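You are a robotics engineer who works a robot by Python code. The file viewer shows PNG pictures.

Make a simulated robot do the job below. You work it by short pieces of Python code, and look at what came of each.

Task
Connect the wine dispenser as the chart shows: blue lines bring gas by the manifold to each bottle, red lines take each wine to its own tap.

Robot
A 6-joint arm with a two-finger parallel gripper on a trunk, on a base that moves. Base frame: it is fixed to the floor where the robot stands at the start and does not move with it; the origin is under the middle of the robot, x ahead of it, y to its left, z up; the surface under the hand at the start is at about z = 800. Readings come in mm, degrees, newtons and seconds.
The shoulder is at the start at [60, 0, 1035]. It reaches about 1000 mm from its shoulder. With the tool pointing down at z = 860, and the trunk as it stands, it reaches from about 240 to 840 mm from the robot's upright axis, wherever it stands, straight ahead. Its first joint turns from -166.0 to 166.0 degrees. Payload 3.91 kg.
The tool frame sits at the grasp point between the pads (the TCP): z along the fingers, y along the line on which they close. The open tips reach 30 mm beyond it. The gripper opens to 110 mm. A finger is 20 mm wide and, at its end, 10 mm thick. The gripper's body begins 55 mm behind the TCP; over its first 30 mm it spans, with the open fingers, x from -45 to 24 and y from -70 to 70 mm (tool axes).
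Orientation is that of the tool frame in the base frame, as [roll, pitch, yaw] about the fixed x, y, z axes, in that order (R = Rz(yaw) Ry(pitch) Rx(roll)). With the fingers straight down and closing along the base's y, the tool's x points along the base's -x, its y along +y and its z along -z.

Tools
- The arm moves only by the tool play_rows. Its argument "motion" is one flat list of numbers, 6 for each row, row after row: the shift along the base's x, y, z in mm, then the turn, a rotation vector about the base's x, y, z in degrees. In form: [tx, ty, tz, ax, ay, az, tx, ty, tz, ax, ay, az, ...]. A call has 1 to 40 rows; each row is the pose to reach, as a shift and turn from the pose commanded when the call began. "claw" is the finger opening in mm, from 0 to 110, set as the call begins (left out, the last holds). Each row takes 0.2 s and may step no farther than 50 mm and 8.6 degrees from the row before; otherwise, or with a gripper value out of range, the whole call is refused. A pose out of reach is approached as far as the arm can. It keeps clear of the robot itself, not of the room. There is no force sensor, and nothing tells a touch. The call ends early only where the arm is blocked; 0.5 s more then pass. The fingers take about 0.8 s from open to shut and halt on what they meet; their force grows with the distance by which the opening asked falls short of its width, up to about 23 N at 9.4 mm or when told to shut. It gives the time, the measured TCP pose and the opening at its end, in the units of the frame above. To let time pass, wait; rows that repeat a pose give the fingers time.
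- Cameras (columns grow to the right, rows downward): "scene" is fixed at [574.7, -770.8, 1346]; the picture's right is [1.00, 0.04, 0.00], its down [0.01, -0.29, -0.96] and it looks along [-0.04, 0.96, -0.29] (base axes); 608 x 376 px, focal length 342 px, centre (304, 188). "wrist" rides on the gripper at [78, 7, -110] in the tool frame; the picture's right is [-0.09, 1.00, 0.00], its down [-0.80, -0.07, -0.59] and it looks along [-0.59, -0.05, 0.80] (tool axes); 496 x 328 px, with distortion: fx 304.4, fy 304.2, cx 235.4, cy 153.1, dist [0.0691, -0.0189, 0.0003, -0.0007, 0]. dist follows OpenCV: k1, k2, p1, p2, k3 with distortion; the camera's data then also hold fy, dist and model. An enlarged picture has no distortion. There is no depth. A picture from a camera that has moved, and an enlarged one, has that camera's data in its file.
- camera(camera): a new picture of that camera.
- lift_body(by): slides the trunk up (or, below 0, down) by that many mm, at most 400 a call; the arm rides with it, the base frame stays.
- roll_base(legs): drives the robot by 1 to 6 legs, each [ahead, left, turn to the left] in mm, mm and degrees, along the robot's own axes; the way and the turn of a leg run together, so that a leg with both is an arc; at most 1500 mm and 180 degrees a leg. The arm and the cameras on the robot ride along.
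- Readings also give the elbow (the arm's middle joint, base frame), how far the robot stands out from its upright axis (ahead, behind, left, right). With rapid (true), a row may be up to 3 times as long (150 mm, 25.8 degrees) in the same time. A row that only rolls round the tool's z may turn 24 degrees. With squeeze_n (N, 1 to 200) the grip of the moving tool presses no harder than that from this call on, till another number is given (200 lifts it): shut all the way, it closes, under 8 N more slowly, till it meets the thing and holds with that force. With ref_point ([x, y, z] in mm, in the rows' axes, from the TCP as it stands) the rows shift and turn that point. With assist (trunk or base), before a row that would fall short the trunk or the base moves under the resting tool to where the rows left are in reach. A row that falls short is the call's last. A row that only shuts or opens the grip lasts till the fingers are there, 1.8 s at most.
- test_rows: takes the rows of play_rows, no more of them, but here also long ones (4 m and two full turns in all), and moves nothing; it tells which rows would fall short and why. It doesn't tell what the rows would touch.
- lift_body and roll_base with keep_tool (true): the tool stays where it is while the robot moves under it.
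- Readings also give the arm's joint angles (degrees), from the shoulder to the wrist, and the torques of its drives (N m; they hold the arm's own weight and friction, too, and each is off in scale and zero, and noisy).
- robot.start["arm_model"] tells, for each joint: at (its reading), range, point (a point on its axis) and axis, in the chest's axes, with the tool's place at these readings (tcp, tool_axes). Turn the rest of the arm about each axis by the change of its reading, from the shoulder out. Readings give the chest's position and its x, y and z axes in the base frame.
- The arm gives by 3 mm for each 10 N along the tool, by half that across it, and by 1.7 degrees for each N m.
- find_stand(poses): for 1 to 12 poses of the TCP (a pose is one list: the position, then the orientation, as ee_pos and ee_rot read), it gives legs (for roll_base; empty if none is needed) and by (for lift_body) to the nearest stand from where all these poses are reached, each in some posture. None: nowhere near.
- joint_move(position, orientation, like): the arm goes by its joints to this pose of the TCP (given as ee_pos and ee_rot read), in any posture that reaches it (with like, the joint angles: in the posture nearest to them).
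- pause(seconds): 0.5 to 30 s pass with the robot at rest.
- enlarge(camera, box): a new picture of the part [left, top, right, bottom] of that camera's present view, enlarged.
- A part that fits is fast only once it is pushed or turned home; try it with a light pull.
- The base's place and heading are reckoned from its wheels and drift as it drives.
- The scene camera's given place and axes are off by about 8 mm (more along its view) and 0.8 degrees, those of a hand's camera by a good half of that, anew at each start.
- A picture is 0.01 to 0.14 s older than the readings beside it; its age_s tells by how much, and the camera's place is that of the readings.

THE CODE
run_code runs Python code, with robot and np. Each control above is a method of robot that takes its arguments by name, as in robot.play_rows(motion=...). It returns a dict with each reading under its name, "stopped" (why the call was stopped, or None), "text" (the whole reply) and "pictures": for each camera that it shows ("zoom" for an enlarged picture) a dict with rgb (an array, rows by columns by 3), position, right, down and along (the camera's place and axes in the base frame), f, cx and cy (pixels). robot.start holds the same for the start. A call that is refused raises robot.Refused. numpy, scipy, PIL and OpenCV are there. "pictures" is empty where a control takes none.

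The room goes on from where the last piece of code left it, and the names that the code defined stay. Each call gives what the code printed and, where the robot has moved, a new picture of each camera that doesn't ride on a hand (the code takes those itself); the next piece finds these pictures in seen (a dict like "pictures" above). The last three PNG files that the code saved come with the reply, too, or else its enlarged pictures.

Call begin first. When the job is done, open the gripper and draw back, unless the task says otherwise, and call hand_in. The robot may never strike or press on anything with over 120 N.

Request:
begin()

```text
The code runs in /workdir/runs/start0.
clock: 0.0
ee_pos: [471.5, 369.5, 999.2]
ee_rot: [-180.0, 0.0, -180.0]
finger_gap: 110.0
joint angles: [-48.6, 40.0, 0.0, 73.8, 0.0, 66.1, 48.6]
joint torques: [-1.48, -21.62, 0.76, -8.77, -0.97, 0.07, 0.04]
elbow: [216.5, 179.3, 1396.2]
trunk travel left (down, up): [-450.0, 90.0]
robot x, y, heading: [0.7, 2.1, -0.2]
stands out: [522.0, 280.0, 468.0, 280.0]
chest position: [0.2, 0.5, 1035.0]
chest axes: [[1.0, 0.0, -0.0008], [0.0, 1.0, -0.0014], [0.0008, 0.0014, 1.0]]
at 0 s; pictures: scene
```

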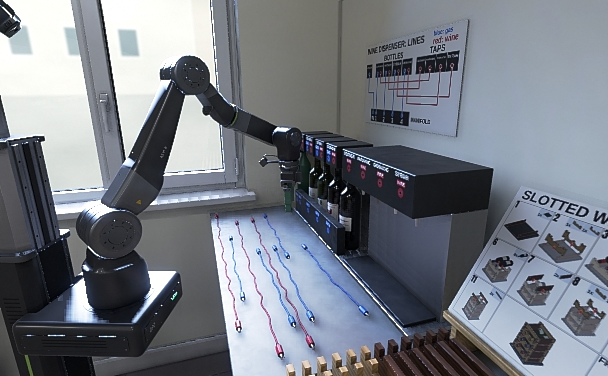

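```python
from PIL import Image
import cv2
print({k:v for k,v in robot.start.items() if k not in('pictures',)})
def save(p,name,s=1):
    im=Image.fromarray(p['rgb'] if isinstance(p,dict) else p)
    if s!=1: im=im.resize((int(im.width*s),int(im.height*s)),Image.LANCZOS)
    im.save(name)
r=robot.enlarge(camera='scene',box=[355,10,485,140]); save(r['pictures']['zoom'],'chart.png')
print({k:v for k,v in r['pictures']['zoom'].items() if k!='rgb'}, r['pictures']['zoom']['rgb'].shape)
r=robot.enlarge(camera='scene',box=[280,120,440,270]); save(r['pictures']['zoom'],'disp.png')
r=robot.camera(camera='wrist'); save(r['pictures']['wrist'],'w.png',2)
print({k:v for k,v in r['pictures']['wrist'].items() if k!='rgb'})
```

```text
{'stopped': None, 'text': 'clock: 0.0\nee_pos: [471.5, 369.5, 999.2]\nee_rot: [-180.0, 0.0, -180.0]\nfinger_gap: 110.0\njoint angles: [-48.6, 40.0, 0.0, 73.8, 0.0, 66.1, 48.6]\njoint torques: [-1.48, -21.62, 0.76, -8.77, -0.97, 0.07, 0.04]\nelbow: [216.5, 179.3, 1396.2]\ntrunk travel left (down, up): [-450.0, 90.0]\nrobot x, y, heading: [0.7, 2.1, -0.2]\nstands out: [522.0, 280.0, 468.0, 280.0]\nchest position: [0.2, 0.5, 1035.0]\nchest axes: [[1.0, 0.0, -0.0008], [0.0, 1.0, -0.0014], [0.0008, 0.0014, 1.0]]', 'clock': 0.0, 'ee_pos': [471.5, 369.5, 999.2], 'ee_rot': [-180.0, 0.0, -180.0], 'finger_gap': 110.0, 'joint angles': [-48.6, 40.0, 0.0, 73.8, 0.0, 66.1, 48.6], 'joint torques': [-1.48, -21.62, 0.76, -8.77, -0.97, 0.07, 0.04], 'elbow': [216.5, 179.3, 1396.2], 'trunk travel left (down, up)': [-450.0, 90.0], 'robot x, y, heading': [0.7, 2.1, -0.2], 'stands out': [522.0, 280.0, 468.0, 280.0], 'chest position': [0.2, 0.5, 1035.0], 'chest axes': [[1.0, 0.0, -0.0008], [0.0, 1.0, -0.0014], [0.0008, 0.0014, 1.0]], 'arm_model': {'at': [-48.6, 40.03, 0.0, 73.81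, 0.01, 66.14, 48.6], 'range': [[-164.0, 164.0], [-84.0, 118.0], [0.0, 0.0], [2.0, 152.0], [-164.0, 164.0], [-115.0, 115.0], [-172.0, 172.0]], 'point': [[59.3, -1.2, -179.8], [59.2, -1.4, 0.2], [113.9, 60.6, 99.1], [216.4, 176.8, 362.0], [272.8, 240.8, 269.8], [469.8, 365.8, 171.2], [469.9, 366.0, 101.2]], 'axis': [[0.0008, 0.0014, -1.0], [-0.7501, 0.6613, 0.0003], [0.0, 0.0, 0.0], [-0.7501, 0.6613, 0.0003], [0.6052, 0.6867, -0.4027], [-0.7501, 0.6614, 0.0005], [0.0009, 0.0018, -1.0]], 'slides': [False, False, False, False, False, False, False], 'tcp': [470.0, 366.2, -33.8], 'tool_axes': [[-1.0, 0.0, -0.0009], [0.0, 1.0, 0.0018], [0.0009, 0.0018, -1.0]]}}
{'position': array([ 574.7, -770.8, 1346. ]), 'right': array([0.9992, 0.0401, 0.    ]), 'down': array([ 0.0115, -0.2871, -0.9578]), 'along': array([-0.0384,  0.9571, -0.2873]), 'f': 990.5, 'cx': -31.5, 'cy': 514.8, 'age_s': 0.069} (376, 608, 3)
{'position': array([ 394.2,  377.4, 1107.6]), 'right': array([ 0.0895,  0.996 , -0.001 ]), 'down': array([ 0.8006, -0.0714,  0.5949]), 'along': array([ 0.5924, -0.054 , -0.8039]), 'f': 304.4, 'cx': 235.4, 'cy': 153.1, 'fy': 304.2, 'dist': array([ 0.0691, -0.0189,  0.0003, -0.0007,  0.    ]), 'model': 'radial', 'age_s': 0.031}
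at 0 s; pictures: chart.png, disp.png, w.png
```

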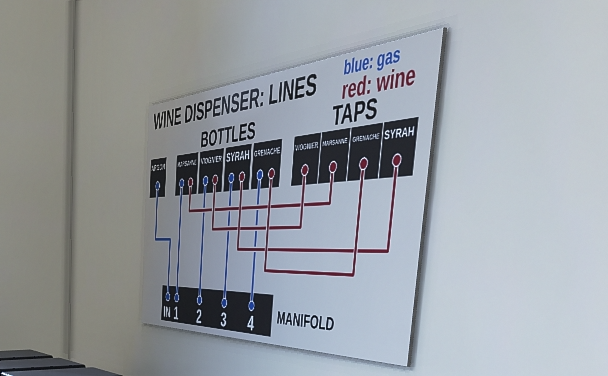

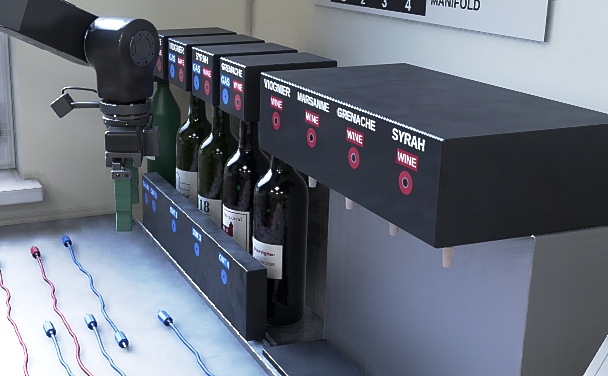

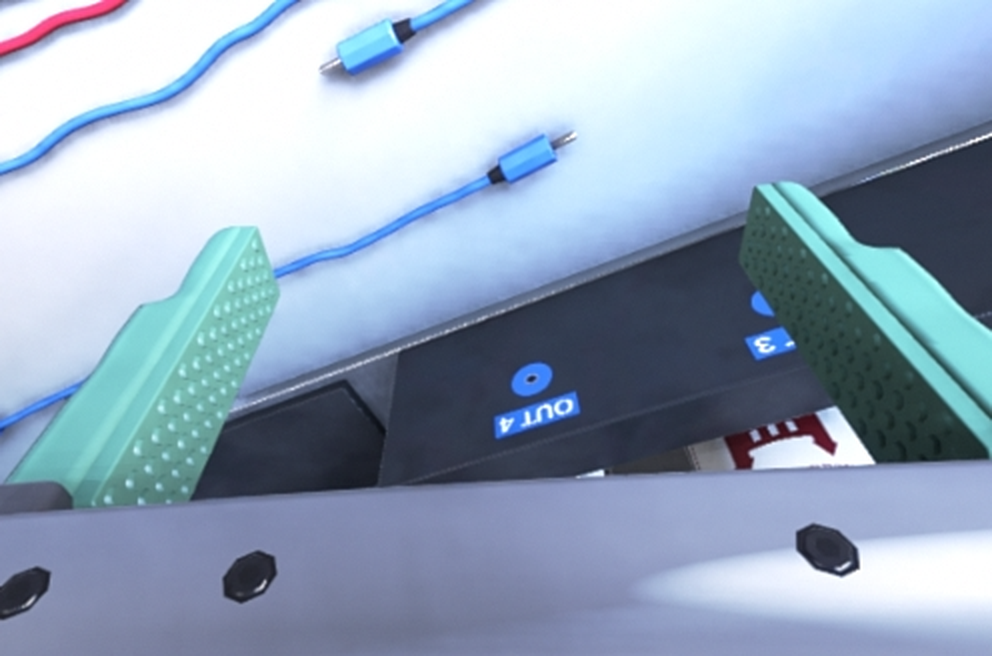

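```python
r=robot.enlarge(camera='scene',box=[195,195,395,376]); save(r['pictures']['zoom'],'tab.png',2)
r=robot.enlarge(camera='scene',box=[362,42,465,106]); save(r['pictures']['zoom'],'chart.png',2)
r=robot.enlarge(camera='scene',box=[285,125,385,200]); save(r['pictures']['zoom'],'disp.png',2)
```

```text
at 0 s; pictures: tab.png, chart.png, disp.png
```

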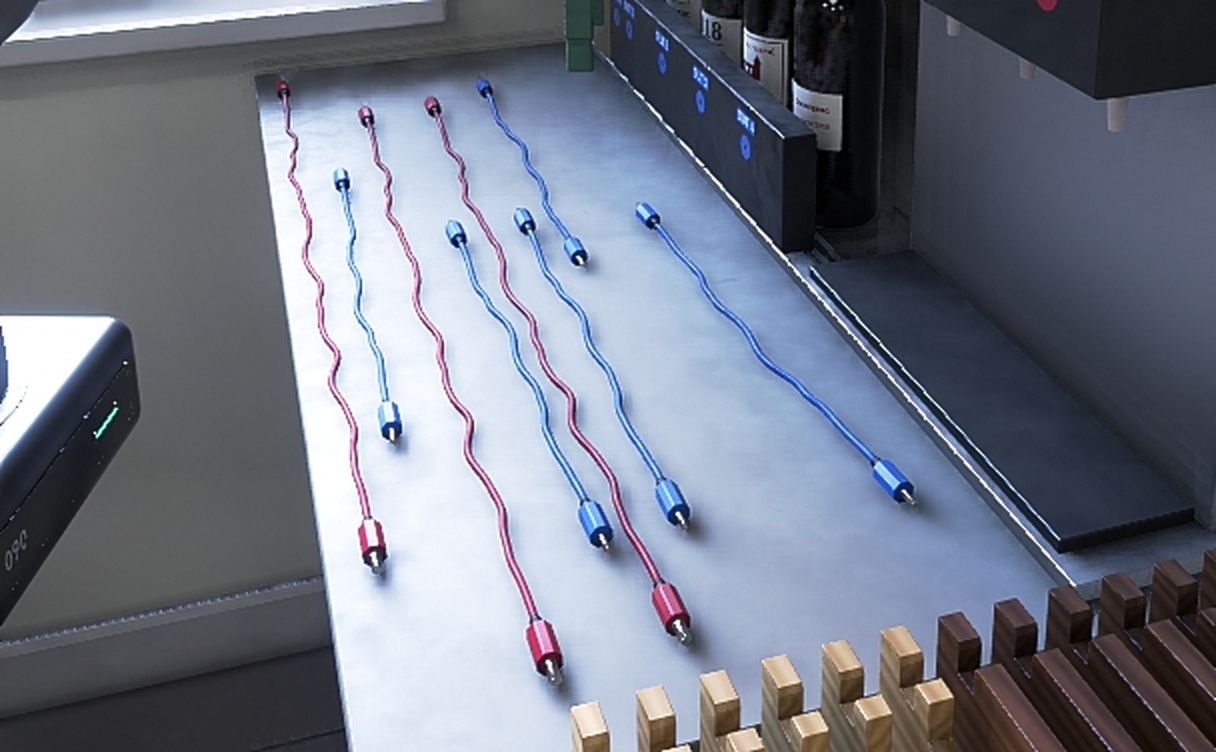

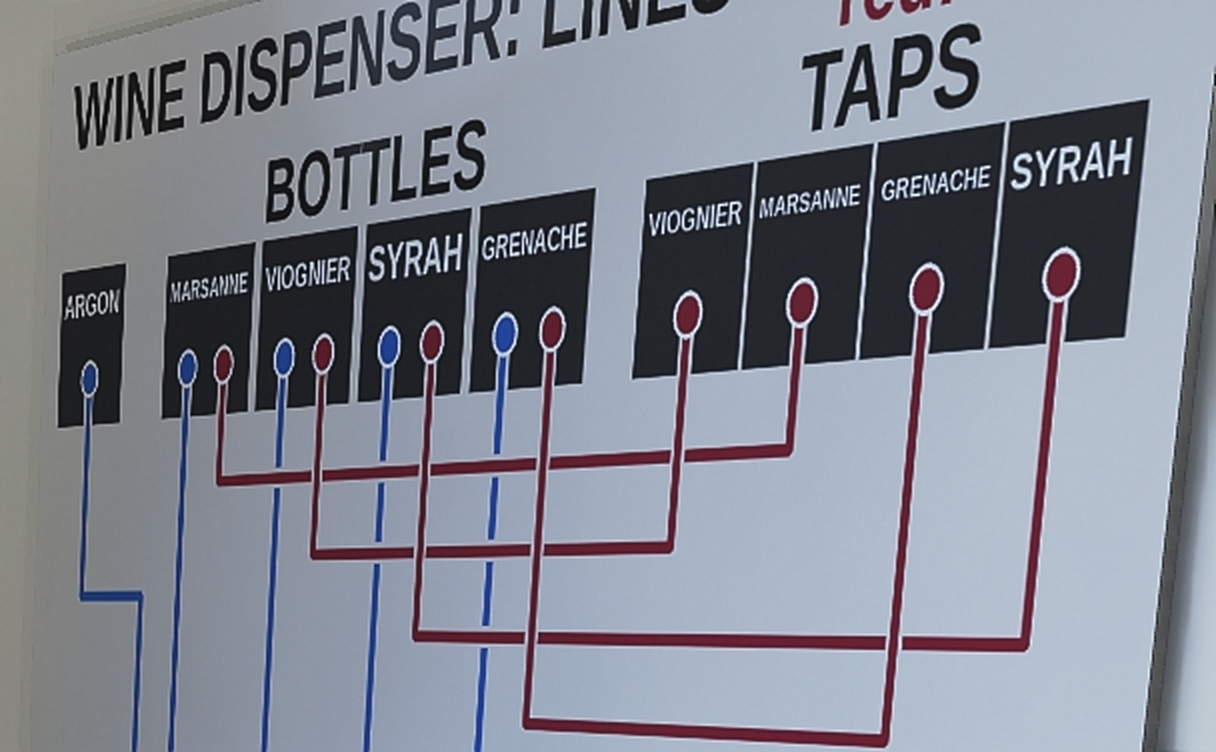

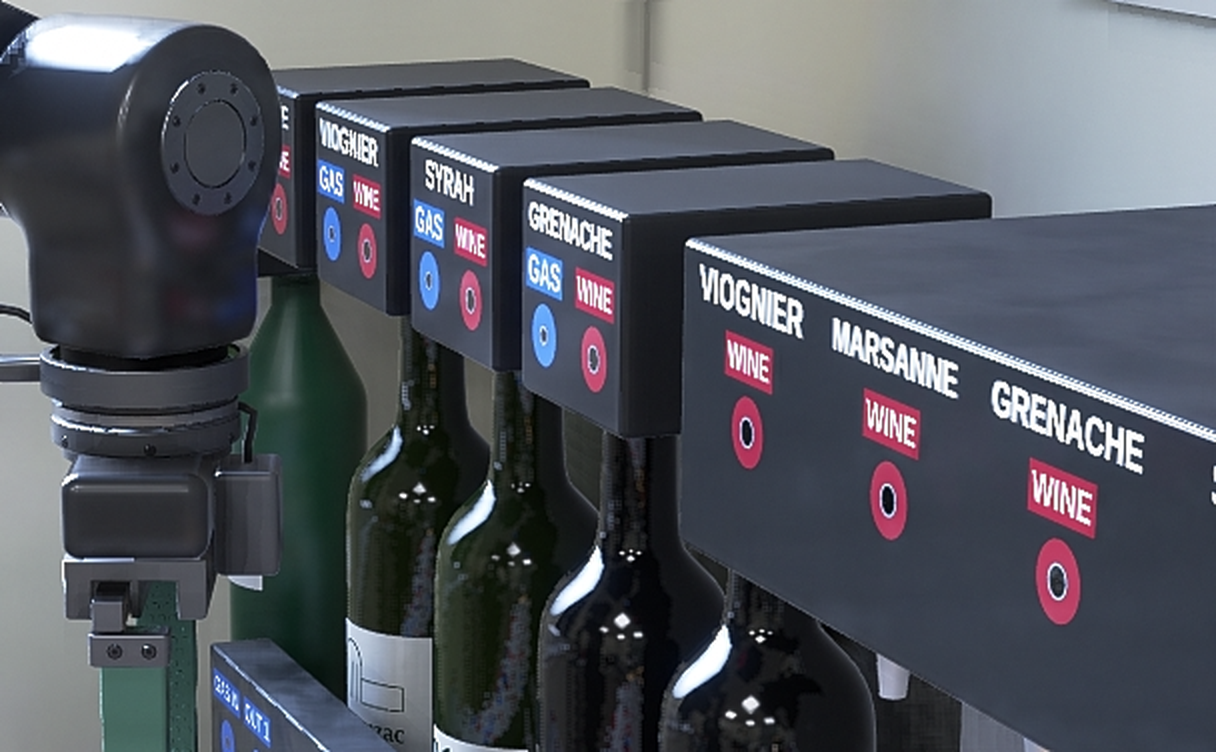

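```python
from scipy.spatial.transform import Rotation as Rot
np.set_printoptions(precision=1,suppress=True)
def ray(p,u,v):
    if 'dist' in p and p.get('dist') is not None:
        K=np.array([[p['f'],0,p['cx']],[0,p.get('fy',p['f']),p['cy']],[0,0,1]])
        x,y=cv2.undistortPoints(np.array([[[u,v]]],float),K,np.array(p['dist'],float))[0,0]
    else:
        x=(u-p['cx'])/p['f']; y=(v-p['cy'])/p.get('fy',p['f'])
    d=np.array(p['along'])+x*np.array(p['right'])+y*np.array(p['down'])
    return np.array(p['position'],float),d/np.linalg.norm(d)
def onz(p,u,v,z):
    o,d=ray(p,u,v); return o+d*(z-o[2])/d[2]
def proj(p,X):
    X=np.atleast_2d(np.array(X,float))-p['position']
    c=np.c_[X@p['right'],X@p['down'],X@p['along']]
    x=c[:,0]/c[:,2]; y=c[:,1]/c[:,2]
    if 'dist' in p:
        k1,k2,p1,p2,k3=p['dist']; r2=x*x+y*y; k=1+k1*r2+k2*r2*r2+k3*r2**3
        x,y=x*k+2*p1*x*y+p2*(r2+2*x*x), y*k+p1*(r2+2*y*y)+2*p2*x*y
    return np.c_[p['f']*x+p['cx'],p.get('fy',p['f'])*y+p['cy']].squeeze()
def tri(rays):
    A=np.zeros((3,3));b=np.zeros(3)
    for o,d in rays:
        M=np.eye(3)-np.outer(d,d);A+=M;b+=M@o
    X=np.linalg.solve(A,b)
    return X,[float(np.linalg.norm(np.cross(X-o,d))) for o,d in rays]
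z=robot.enlarge(camera='scene',box=[195,195,395,376])['pictures']['zoom']
L={'r1':[(283,88),(372,542)],'b1':[(342,180),(389,418)],'r2':[(366,116),(543,645)],'b2':[(456,233),(594,522)],'r3':[(432,105),(671,606)],'b3':[(524,220),(672,500)],'b4':[(484,88),(575,250)],'b5':[(647,214),(892,478)]}
for k,v in L.items():
    a,b=[onz(z,u/2,w/2,808) for u,w in v]; print(k,a,b,round(np.linalg.norm(a-b)),np.degrees(np.arctan2(*(a-b)[1::-1])))
for u,w in [(258,78),(350,750),(1075,582),(600,52),(785,255),(572,705),(1215,550)]: print(onz(z,u/2,w/2,800))
s=robot.camera(camera='scene')['pictures']['scene']; save(s,'s.png',2)
```

```text
r1 [145.6 586.1 808. ] [ 393.9 -102.7  808. ] 732 109.81944419122793
b1 [260.7 368.5 808. ] [378.2  15.5 808. ] 372 108.40414570372533
r2 [248.4 515.1 808. ] [ 498.6 -176.8  808. ] 736 109.87954047987749
b2 [378.3 272.2 808. ] [517.4 -80.6 808. ] 379 111.53174483896885
r3 [307.9 546.1 808. ] [ 563.2 -146.3  808. ] 738 110.23649348865145
b3 [430.8 297.6 808. ] [561.8 -59.1 808. ] 380 110.1554689547781
b4 [353.1 594.5 808. ] [477.8 247.  808. ] 369 109.74424226814496
b5 [532.6 312.8 808. ] [693.6 -33.3 808. ] 382 114.95099802842897
[104.3 634.1 800. ]
[ 413.6 -238.3  800. ]
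[ 784.3 -109.7  800. ]
[463.5 729.8 800. ]
[645.4 260.4 800. ]
[ 516. -207.  800.]
[870.1 -80.3 800. ]
at 0 s; pictures: s.png
```

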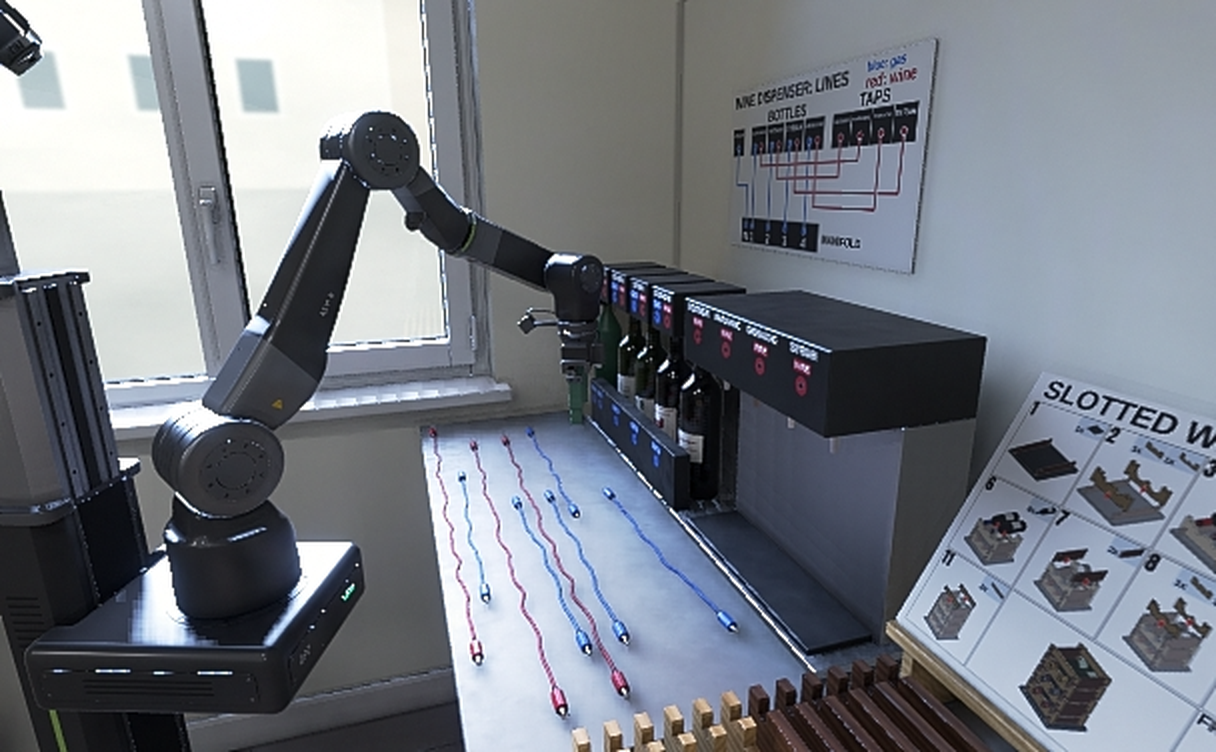

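```python
TH=np.radians(20.0)
N=np.array([np.cos(TH),np.sin(TH),0]);T=np.array([-np.sin(TH),np.cos(TH),0]);Z=np.array([0,0,1.])
def W(n,t,z): return n*N+t*T+z*Z
def ntz(p): p=np.array(p,float); return np.array([p@N,p@T,p[2]])
ST={'r':robot.start}
def Rof(r): return Rot.from_euler('xyz',r['ee_rot'],degrees=True).as_matrix()
CMD={'p':np.array(robot.start['ee_pos'],float),'R':Rof(robot.start)}
def upd(r,resync=False):
    ST['r']=r
    if resync: CMD['p']=np.array(r['ee_pos'],float); CMD['R']=Rof(r)
def toolR(a,head=0.0,camup=False):
    """a: dip of fingers below horizontal; head: heading (deg) rel. to N"""
    h=np.radians(head); a=np.radians(a)
    f=N*np.cos(h)+T*np.sin(h)
    z=f*np.cos(a)-Z*np.sin(a); x=-f*np.sin(a)-Z*np.cos(a)
    if camup: x=-x
    return np.c_[x,np.cross(z,x),z]
def mkrows(way,step=40,astep=7):
    rows=[];p0,R0=CMD['p'],CMD['R'];pa,Ra=p0,R0
    for pb,Rb in way:
        pb=np.array(pb,float); Rb=Ra if Rb is None else Rb
        rv=Rot.from_matrix(Rb@Ra.T).as_rotvec()
        k=max(1,int(np.ceil(max(np.linalg.norm(pb-pa)/step,np.degrees(np.linalg.norm(rv))/astep))))
        for i in range(1,k+1):
            s=i/k; rows.append((pa+(pb-pa)*s,Rot.from_rotvec(rv*s).as_matrix()@Ra))
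        pa,Ra=pb,Rb
    return rows
def flat(rows):
    out=[]
    for p,R in rows: out+=list(p-CMD['p'])+list(Rot.from_matrix(R@CMD['R'].T).as_rotvec(degrees=True))
    return [float(x) for x in out]
def info(r=None):
    r=r or ST['r']
    print('t',r['clock'],'ntz',ntz(r['ee_pos']),'rot',r['ee_rot'],'gap',r['finger_gap'],'q',r['joint angles'],'stop',r['stopped'])
def go(way,step=40,astep=7,quiet=False,**kw):
    if isinstance(way,tuple): way=[way]
    rows=mkrows(way,step,astep)
    while rows:
        ch,rows=rows[:40],rows[40:]
        r=robot.play_rows(motion=flat(ch),**kw); upd(r)
        if r['stopped']:
            print('STOPPED',r['text']); upd(r,True); return r
        CMD['p'],CMD['R']=ch[-1]
    e=np.array(r['ee_pos'])-CMD['p']; ea=Rot.from_matrix(Rof(r)@CMD['R'].T).as_rotvec(degrees=True)
    if not quiet: info(r); print('  err',ntz(e),ntz(ea))
    return r
def test(way):
    if isinstance(way,tuple): way=[way]
    print(robot.test_rows(motion=flat(mkrows(way,150,25)))['text'])
def wrist(name=None,s=2):
    p=robot.camera(camera='wrist')['pictures']['wrist']
    if name: save(p,name,s)
    return p
print(ntz(CMD['p']))
way=[(W(520,186,1080),None),(W(500,186,1200),toolR(110))]
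test(way)
r=go(way); print(r['text']); w1=wrist('w.png')
```

```text
[569.4 186.  999.2]
every row is in reach
t 2.8 ntz [ 500.9  185.1 1201. ] rot [180.0, -20.2, -159.8] gap 110.0 q [-48.5, 31.8, 0.0, 53.7, 10.2, 112.0, 30.7] stop None
  err [ 0.9 -0.9  1. ] [-0.   0.2  0.2]
clock: 2.8
ee_pos: [407.4, 345.3, 1201.0]
ee_rot: [180.0, -20.2, -159.8]
finger_gap: 110.0
joint angles: [-48.5, 31.8, 0.0, 53.7, 10.2, 112.0, 30.7]
joint torques: [-1.92, -19.47, 1.11, -9.95, -0.83, 0.35, 0.07]
elbow: [185.6, 140.5, 1429.2]
joints allow a turn about the tool's z of: [140.0, -200.0]
trunk travel left (down, up): [-450.0, 90.0]
robot x, y, heading: [0.7, 2.1, -0.2]
stands out: [531.0, 280.0, 463.0, 280.0]
chest position: [-0.0, 0.3, 1035.0]
chest axes: [[1.0, 0.0, -0.0006], [0.0, 1.0, -0.0012], [0.0006, 0.0012, 1.0]]
at 3 s; pictures: scene, w.png
```

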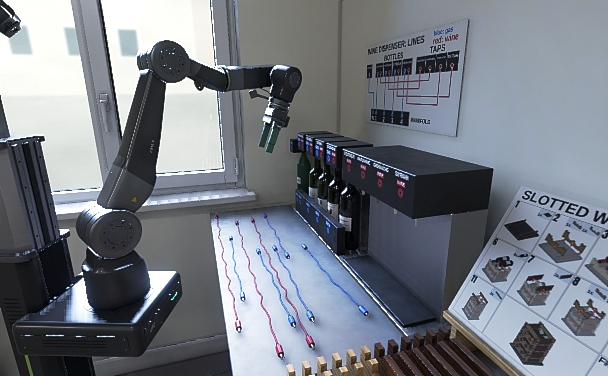

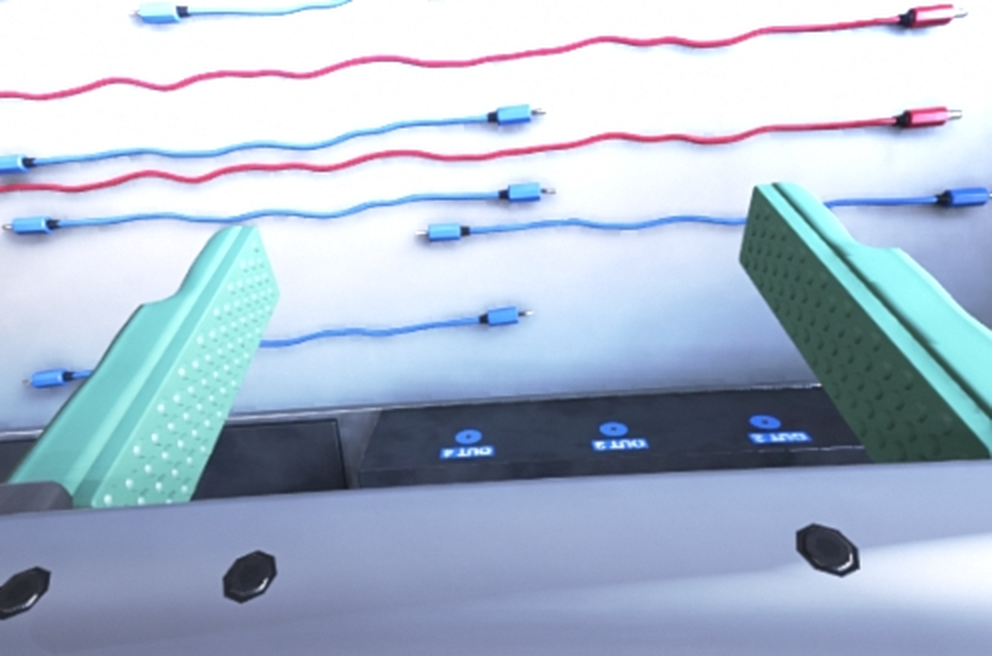

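```python
r=robot.enlarge(camera='scene',box=[270,120,370,230]); save(r['pictures']['zoom'],'disp.png',2)
way=[(W(480,186,1180),toolR(70))]
test(way)
r=go(way); w2=wrist('w.png')
r=robot.enlarge(camera='scene',box=[180,200,608,376]); save(r['pictures']['zoom'],'low.png',2)
```

```text
every row is in reach
t 4.4 ntz [ 478.4  185.7 1180.7] rot [180.0, 20.1, -160.0] gap 110.0 q [-59.3, 13.5, 0.0, 85.8, -13.9, 65.5, 43.4] stop None
  err [-1.6 -0.3  0.7] [ 0.  -0.1  0. ]
at 4 s; pictures: scene, disp.png, w.png, low.png
```

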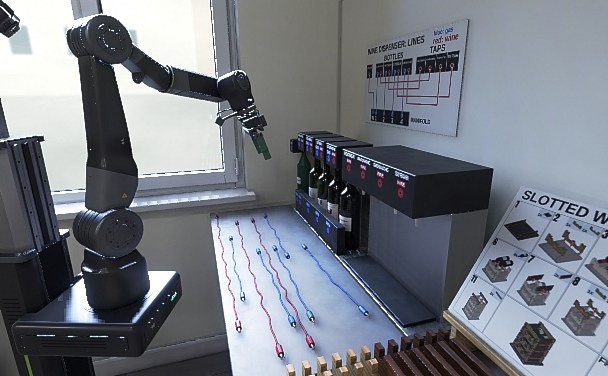

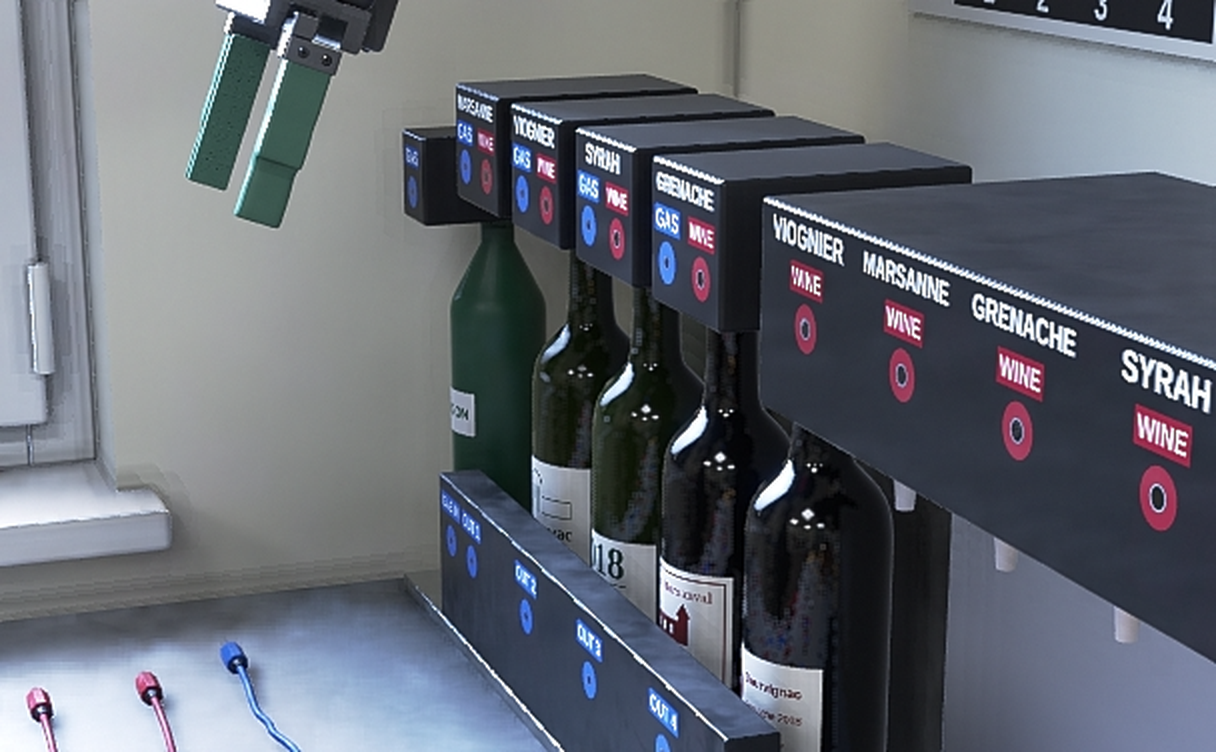

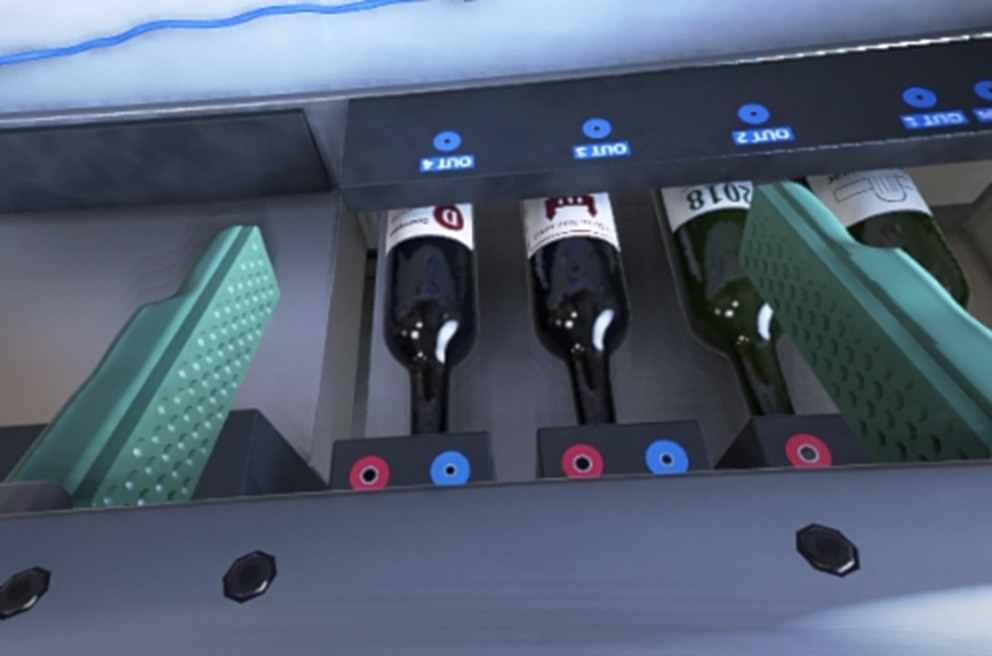

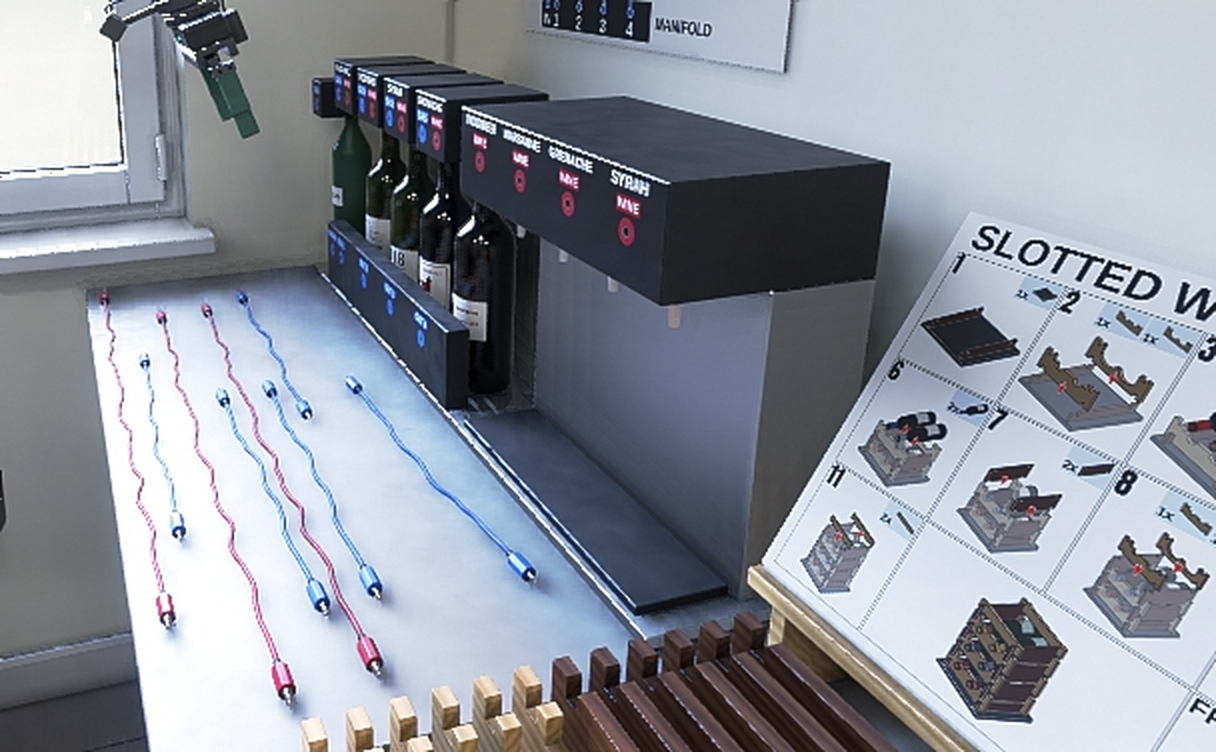

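```python
way=[(W(480,-100,1250),toolR(90,-40))]
test(way)
r=go(way); w3=wrist('w1.png')
way=[(W(420,-250,1250),toolR(90,-90))]
test(way)
r=go(way); w4=wrist('w2.png')
way=[(W(300,-330,1280),toolR(70,-90))]
test(way)
r=go(way); w5=wrist('w3.png')
```

```text
every row is in reach
t 6.6 ntz [ 480.  -100.7 1251.2] rot [-180.0, 0.0, 160.2] gap 110.0 q [-17.9, 14.7, 0.0, 68.6, 0.0, 96.7, 37.9] stop None
  err [-0.  -0.7  1.2] [-0.   0.   0.2]
every row is in reach
t 8.7 ntz [ 420.2 -252.5 1250.7] rot [-179.8, 0.0, 109.9] gap 110.0 q [3.7, 14.9, 0.0, 68.4, -0.1, 96.9, 66.3] stop None
  err [ 0.2 -2.5  0.7] [ 0.   0.2 -0.1]
every row is in reach
t 10.0 ntz [ 298.4 -330.1 1280.9] rot [179.9, 19.8, 110.1] gap 110.0 q [14.4, 3.1, 0.0, 80.8, -16.3, 84.7, 55.4] stop None
  err [-1.6 -0.1  0.9] [ 0.2 -0.1  0.1]
at 10 s; pictures: scene, w1.png, w2.png, w3.png
```

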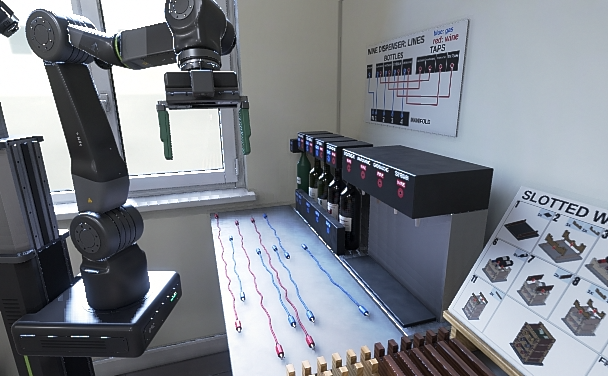

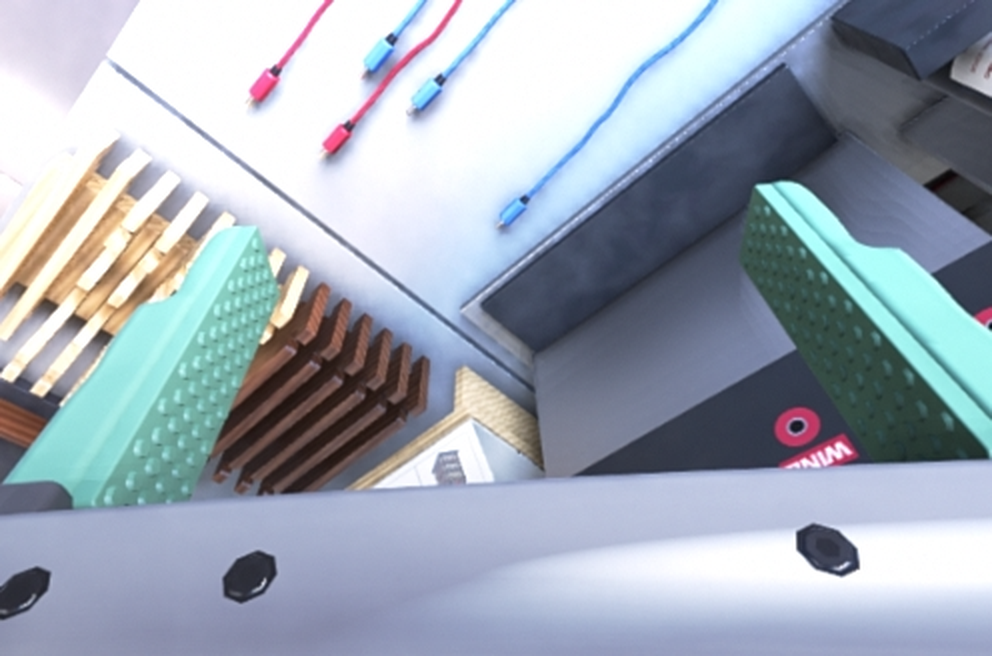

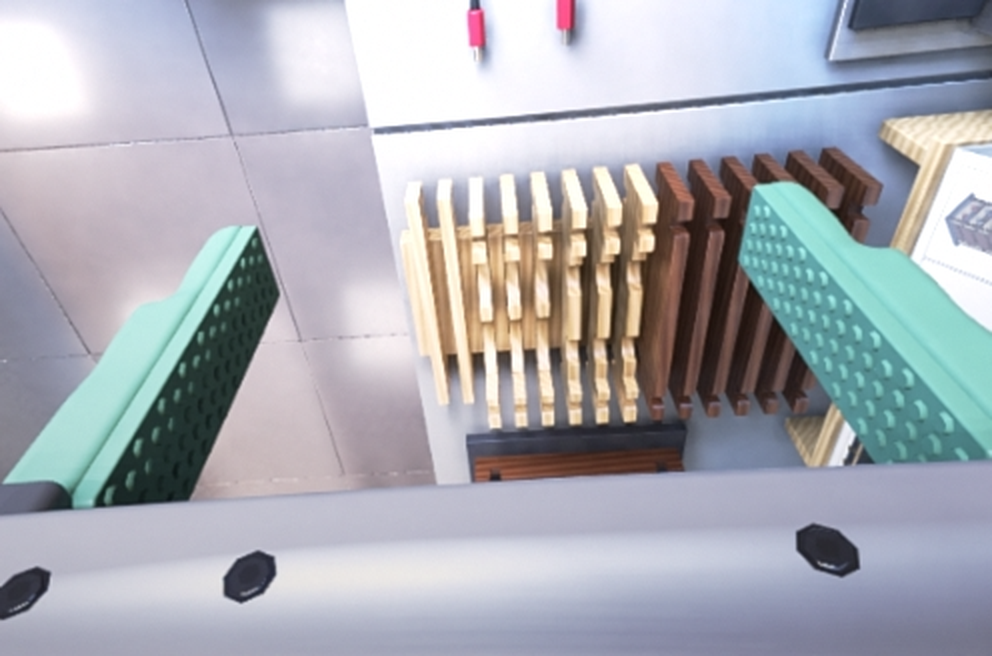

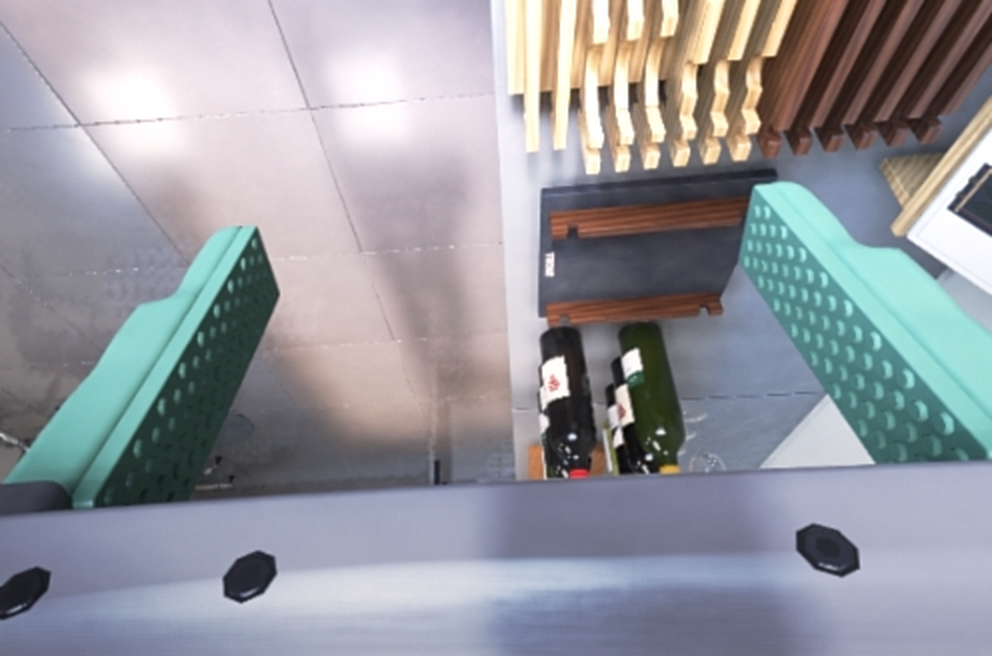

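```python
way=[(W(380,-150,1250),toolR(100,-90)),(W(330,100,1200),toolR(110,-90))]
test(way)
r=go(way); w3=wrist('w1.png')
way=[(W(330,200,1200),toolR(110,0)),(W(280,300,1200),toolR(110,70))]
test(way)
r=go(way); w4=wrist('w2.png')
way=[(W(280,330,1250),toolR(80,80))]
test(way)
r=go(way); w5=wrist('w3.png')
```

```text
would fall short: row 4 (row 4: the arm would meet the robot's body; short by 81.0 mm and 3.0 degrees; another posture of the arm reaches the last pose; with assist the robot looks for a place from which the rows are in reach)
t 13.1 ntz [ 343.2   23.7 1213.8] rot [-179.8, -16.9, 109.9] gap 110.0 q [-29.2, -4.2, 0.0, 91.2, 16.7, 90.3, 99.7] stop None
  err [ 13.2 -76.3  13.8] [-3.1  0.2 -0. ]
every row is in reach
t 18.9 ntz [ 293.2  224.1 1216.1] rot [-180.0, -17.2, -90.0] gap 110.0 q [-79.0, 10.8, 0.0, 80.5, -3.5, 105.6, -11.5] stop None
  err [ 13.2 -75.9  16.1] [ 2.6 -1.  -0. ]
every row is in reach
t 20.5 ntz [ 293.8  252.6 1265.7] rot [-179.9, 13.1, -79.8] gap 110.0 q [-76.4, 0.2, 0.0, 80.9, 5.2, 86.9, -23.6] stop None
  err [ 13.8 -77.4  15.7] [ 3.  -0.6  0.2]
at 20 s; pictures: scene, w1.png, w2.png, w3.png
```

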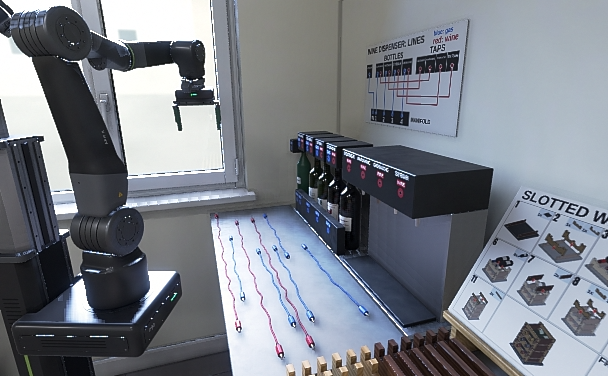

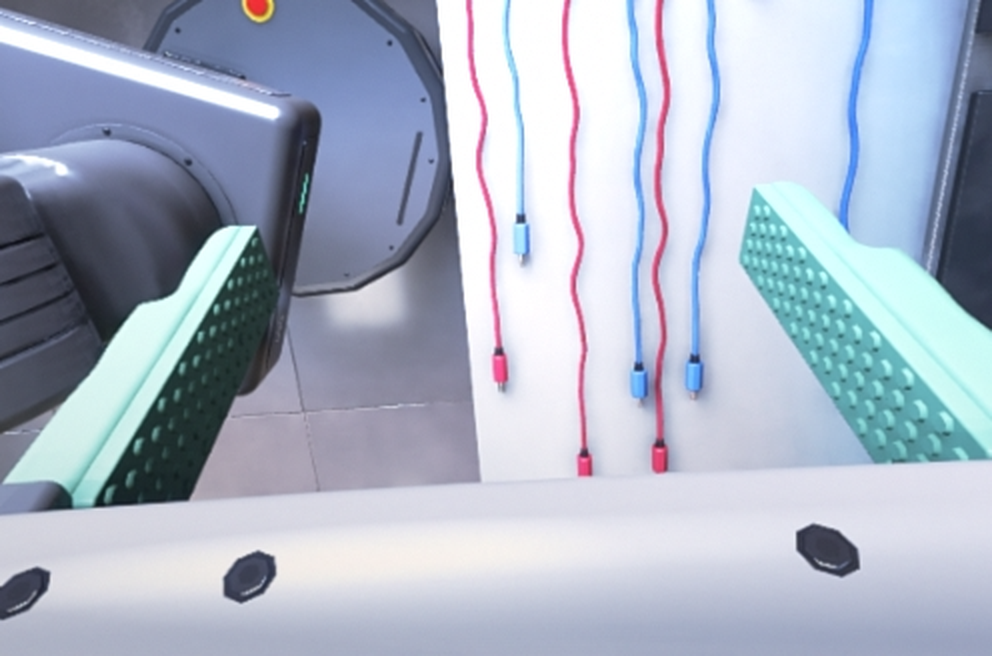

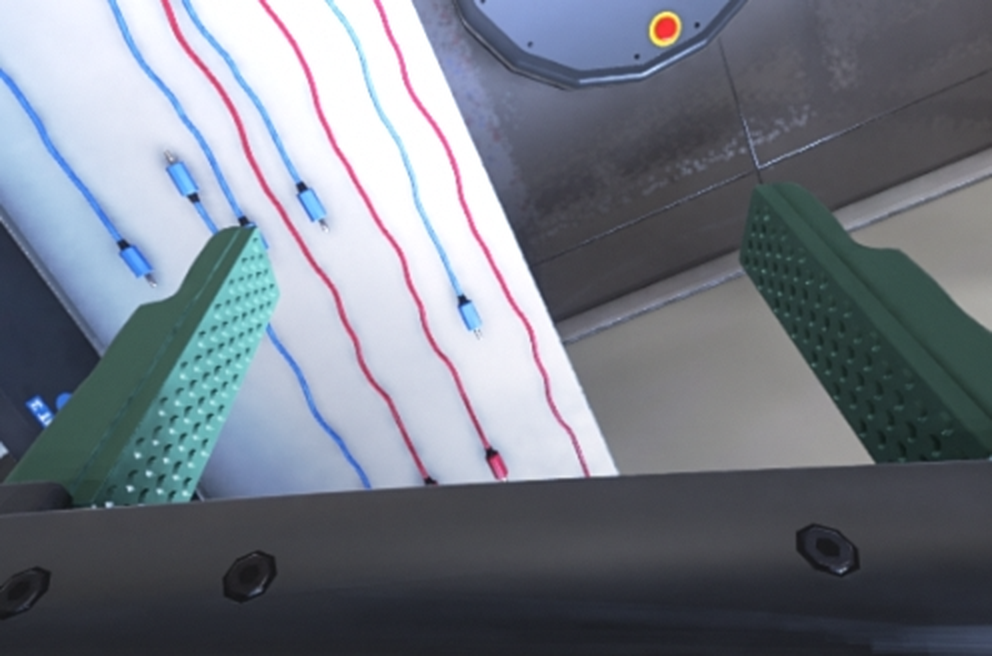

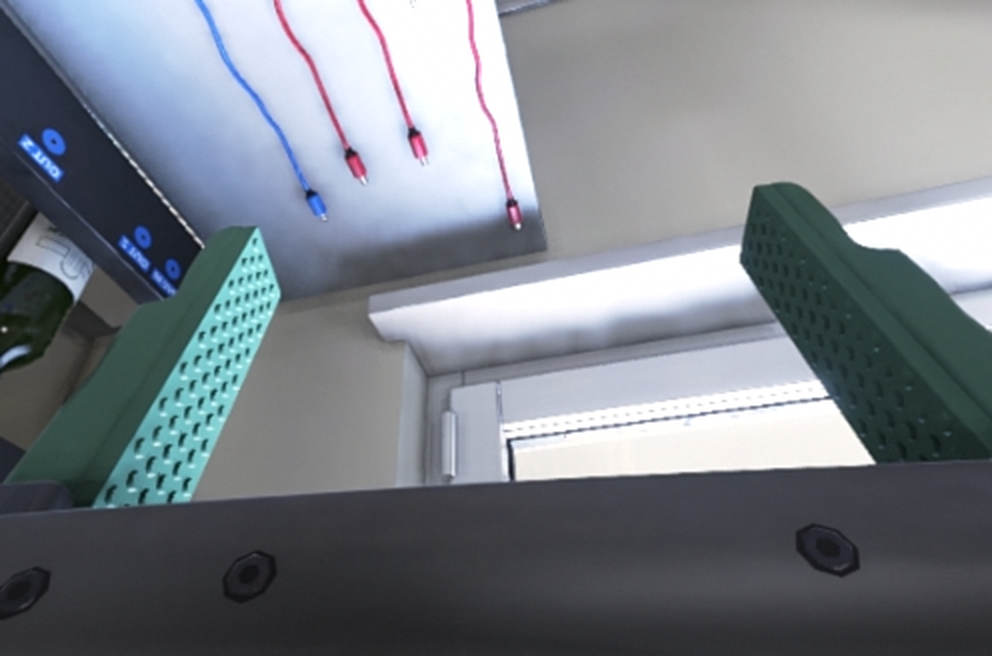

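```python
upd(ST['r'],True)
def go(way,step=40,astep=7,quiet=False,check=True,**kw):
    if isinstance(way,tuple): way=[way]
    if check:
        rows=mkrows(way,step,astep)
        if len(rows)>40: rows=mkrows(way,120,20)
        tx=robot.test_rows(motion=flat(rows[:40]))['text']
        if 'every row is in reach' not in tx: raise RuntimeError(tx)
    rows=mkrows(way,step,astep)
    while rows:
        ch,rows=rows[:40],rows[40:]
        r=robot.play_rows(motion=flat(ch),**kw); upd(r)
        if r['stopped']:
            print('STOPPED',r['text']); upd(r,True); raise RuntimeError('stopped')
        CMD['p'],CMD['R']=ch[-1]
        e=np.array(r['ee_pos'])-CMD['p']; ea=Rot.from_matrix(Rof(r)@CMD['R'].T).as_rotvec(degrees=True)
        if np.linalg.norm(e)>15 or 'short' in r['text']:
            print('SHORT?',e,r['text']); upd(r,True); raise RuntimeError('short')
    if not quiet: info(r); print('  err',ntz(e),ntz(ea))
    return r
r=go([(W(420,200,1280),toolR(70,20)),(W(480,-100,1330),toolR(55,-30)),(W(300,-420,1380),toolR(50,-90))]); a=wrist('w1.png')
r=go([(W(120,-500,1380),toolR(50,-135))]); a=wrist('w2.png')
r=go([(W(-100,-500,1380),toolR(55,-175))]); a=wrist('w3.png')
```

```text
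t 26.8 ntz [ 299.7 -420.9 1378.7] rot [-180.0, 39.7, 109.8] gap 110.0 q [18.8, 7.3, 0.0, 69.0, -30.7, 78.2, 50.9] stop None
  err [-0.3 -0.9 -1.3] [ 0.3 -0.  -0.2]
t 29.2 ntz [ 120.4 -497.6 1380.3] rot [179.8, 39.6, 64.7] gap 110.0 q [40.9, 14.6, 0.0, 62.0, -37.8, 90.5, 69.6] stop None
  err [0.4 2.4 0.3] [ 0.2 -0.4 -0.2]
t 31.0 ntz [-101.3 -497.1 1379. ] rot [-179.8, 34.8, 25.2] gap 110.0 q [68.5, 22.2, 0.0, 50.7, -35.7, 102.0, 77.2] stop None
  err [-1.3  2.9 -1. ] [ 0.2 -0.2  0.1]
at 31 s; pictures: scene, w1.png, w2.png, w3.png
```

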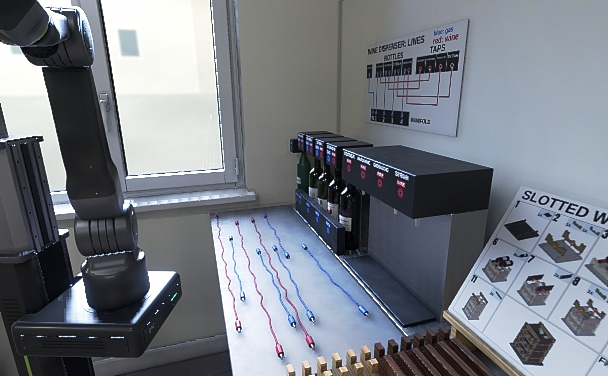

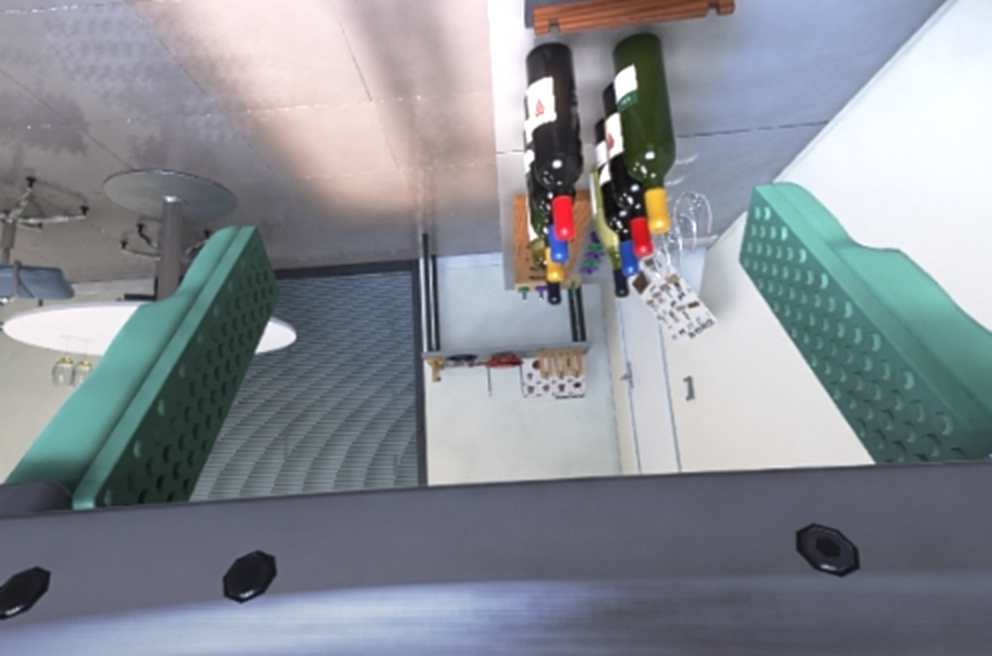

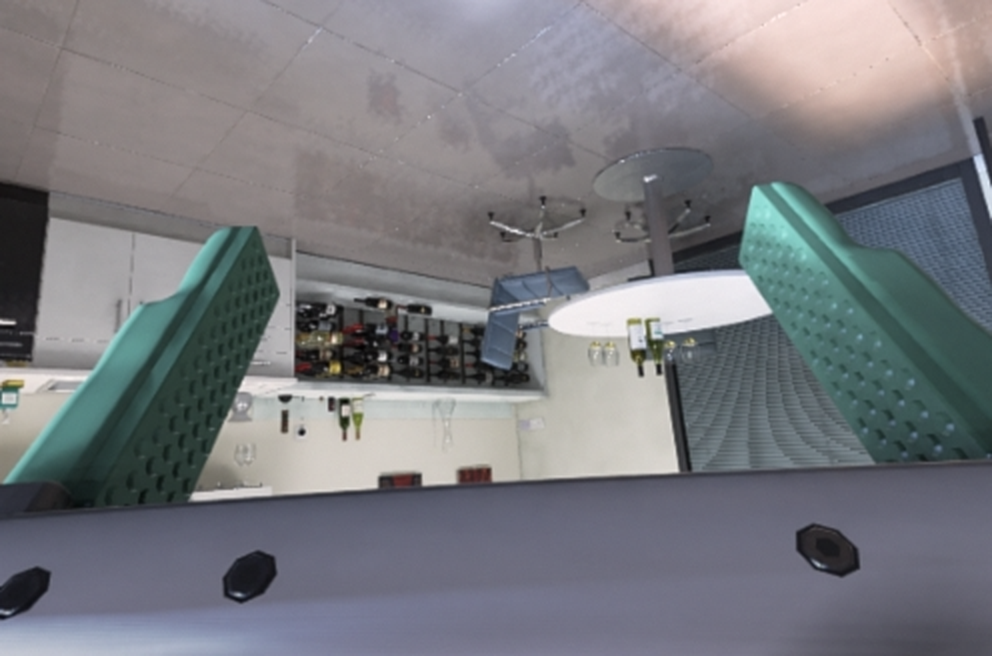

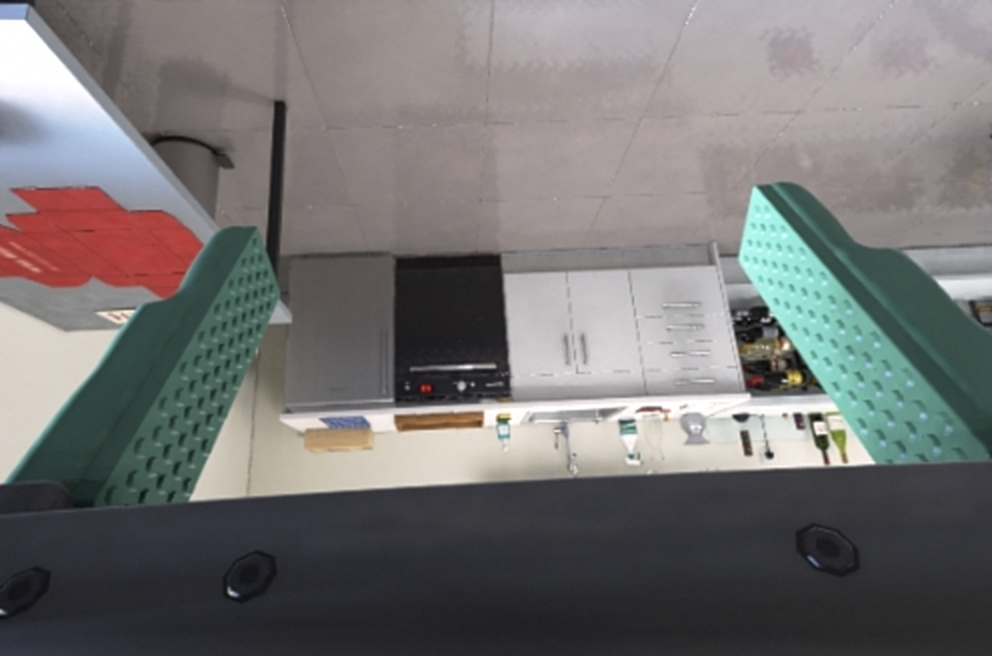

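```python
r=go([(W(-250,-420,1380),toolR(70,-215))]); a=wrist('w1.png')
r=go([(W(-100,-500,1380),toolR(70,-175)),(W(100,-500,1300),toolR(70,-90)),(W(100,-520,1000),toolR(70,0)),(W(80,-480,850),toolR(65,35))]); a=wrist('w2.png')
```

```text
Traceback (most recent call last):
  File "code9", line 1, in <module>
    r=go([(W(-250,-420,1380),toolR(70,-215))]); a=wrist('w1.png')
  File "code8", line 8, in go
    if 'every row is in reach' not in tx: raise RuntimeError(tx)
                                          ^^^^^^^^^^^^^^^^^^^^^^
RuntimeError: would fall short: row 7 (row 7: joint 5 at its end (1 is at the shoulder); short by 25.0 mm and 6.0 degrees; the last pose is in reach with the trunk moved by 50.0 mm; with assist the robot looks for a place from which the rows are in reach)
at 31 s; pictures: scene
```

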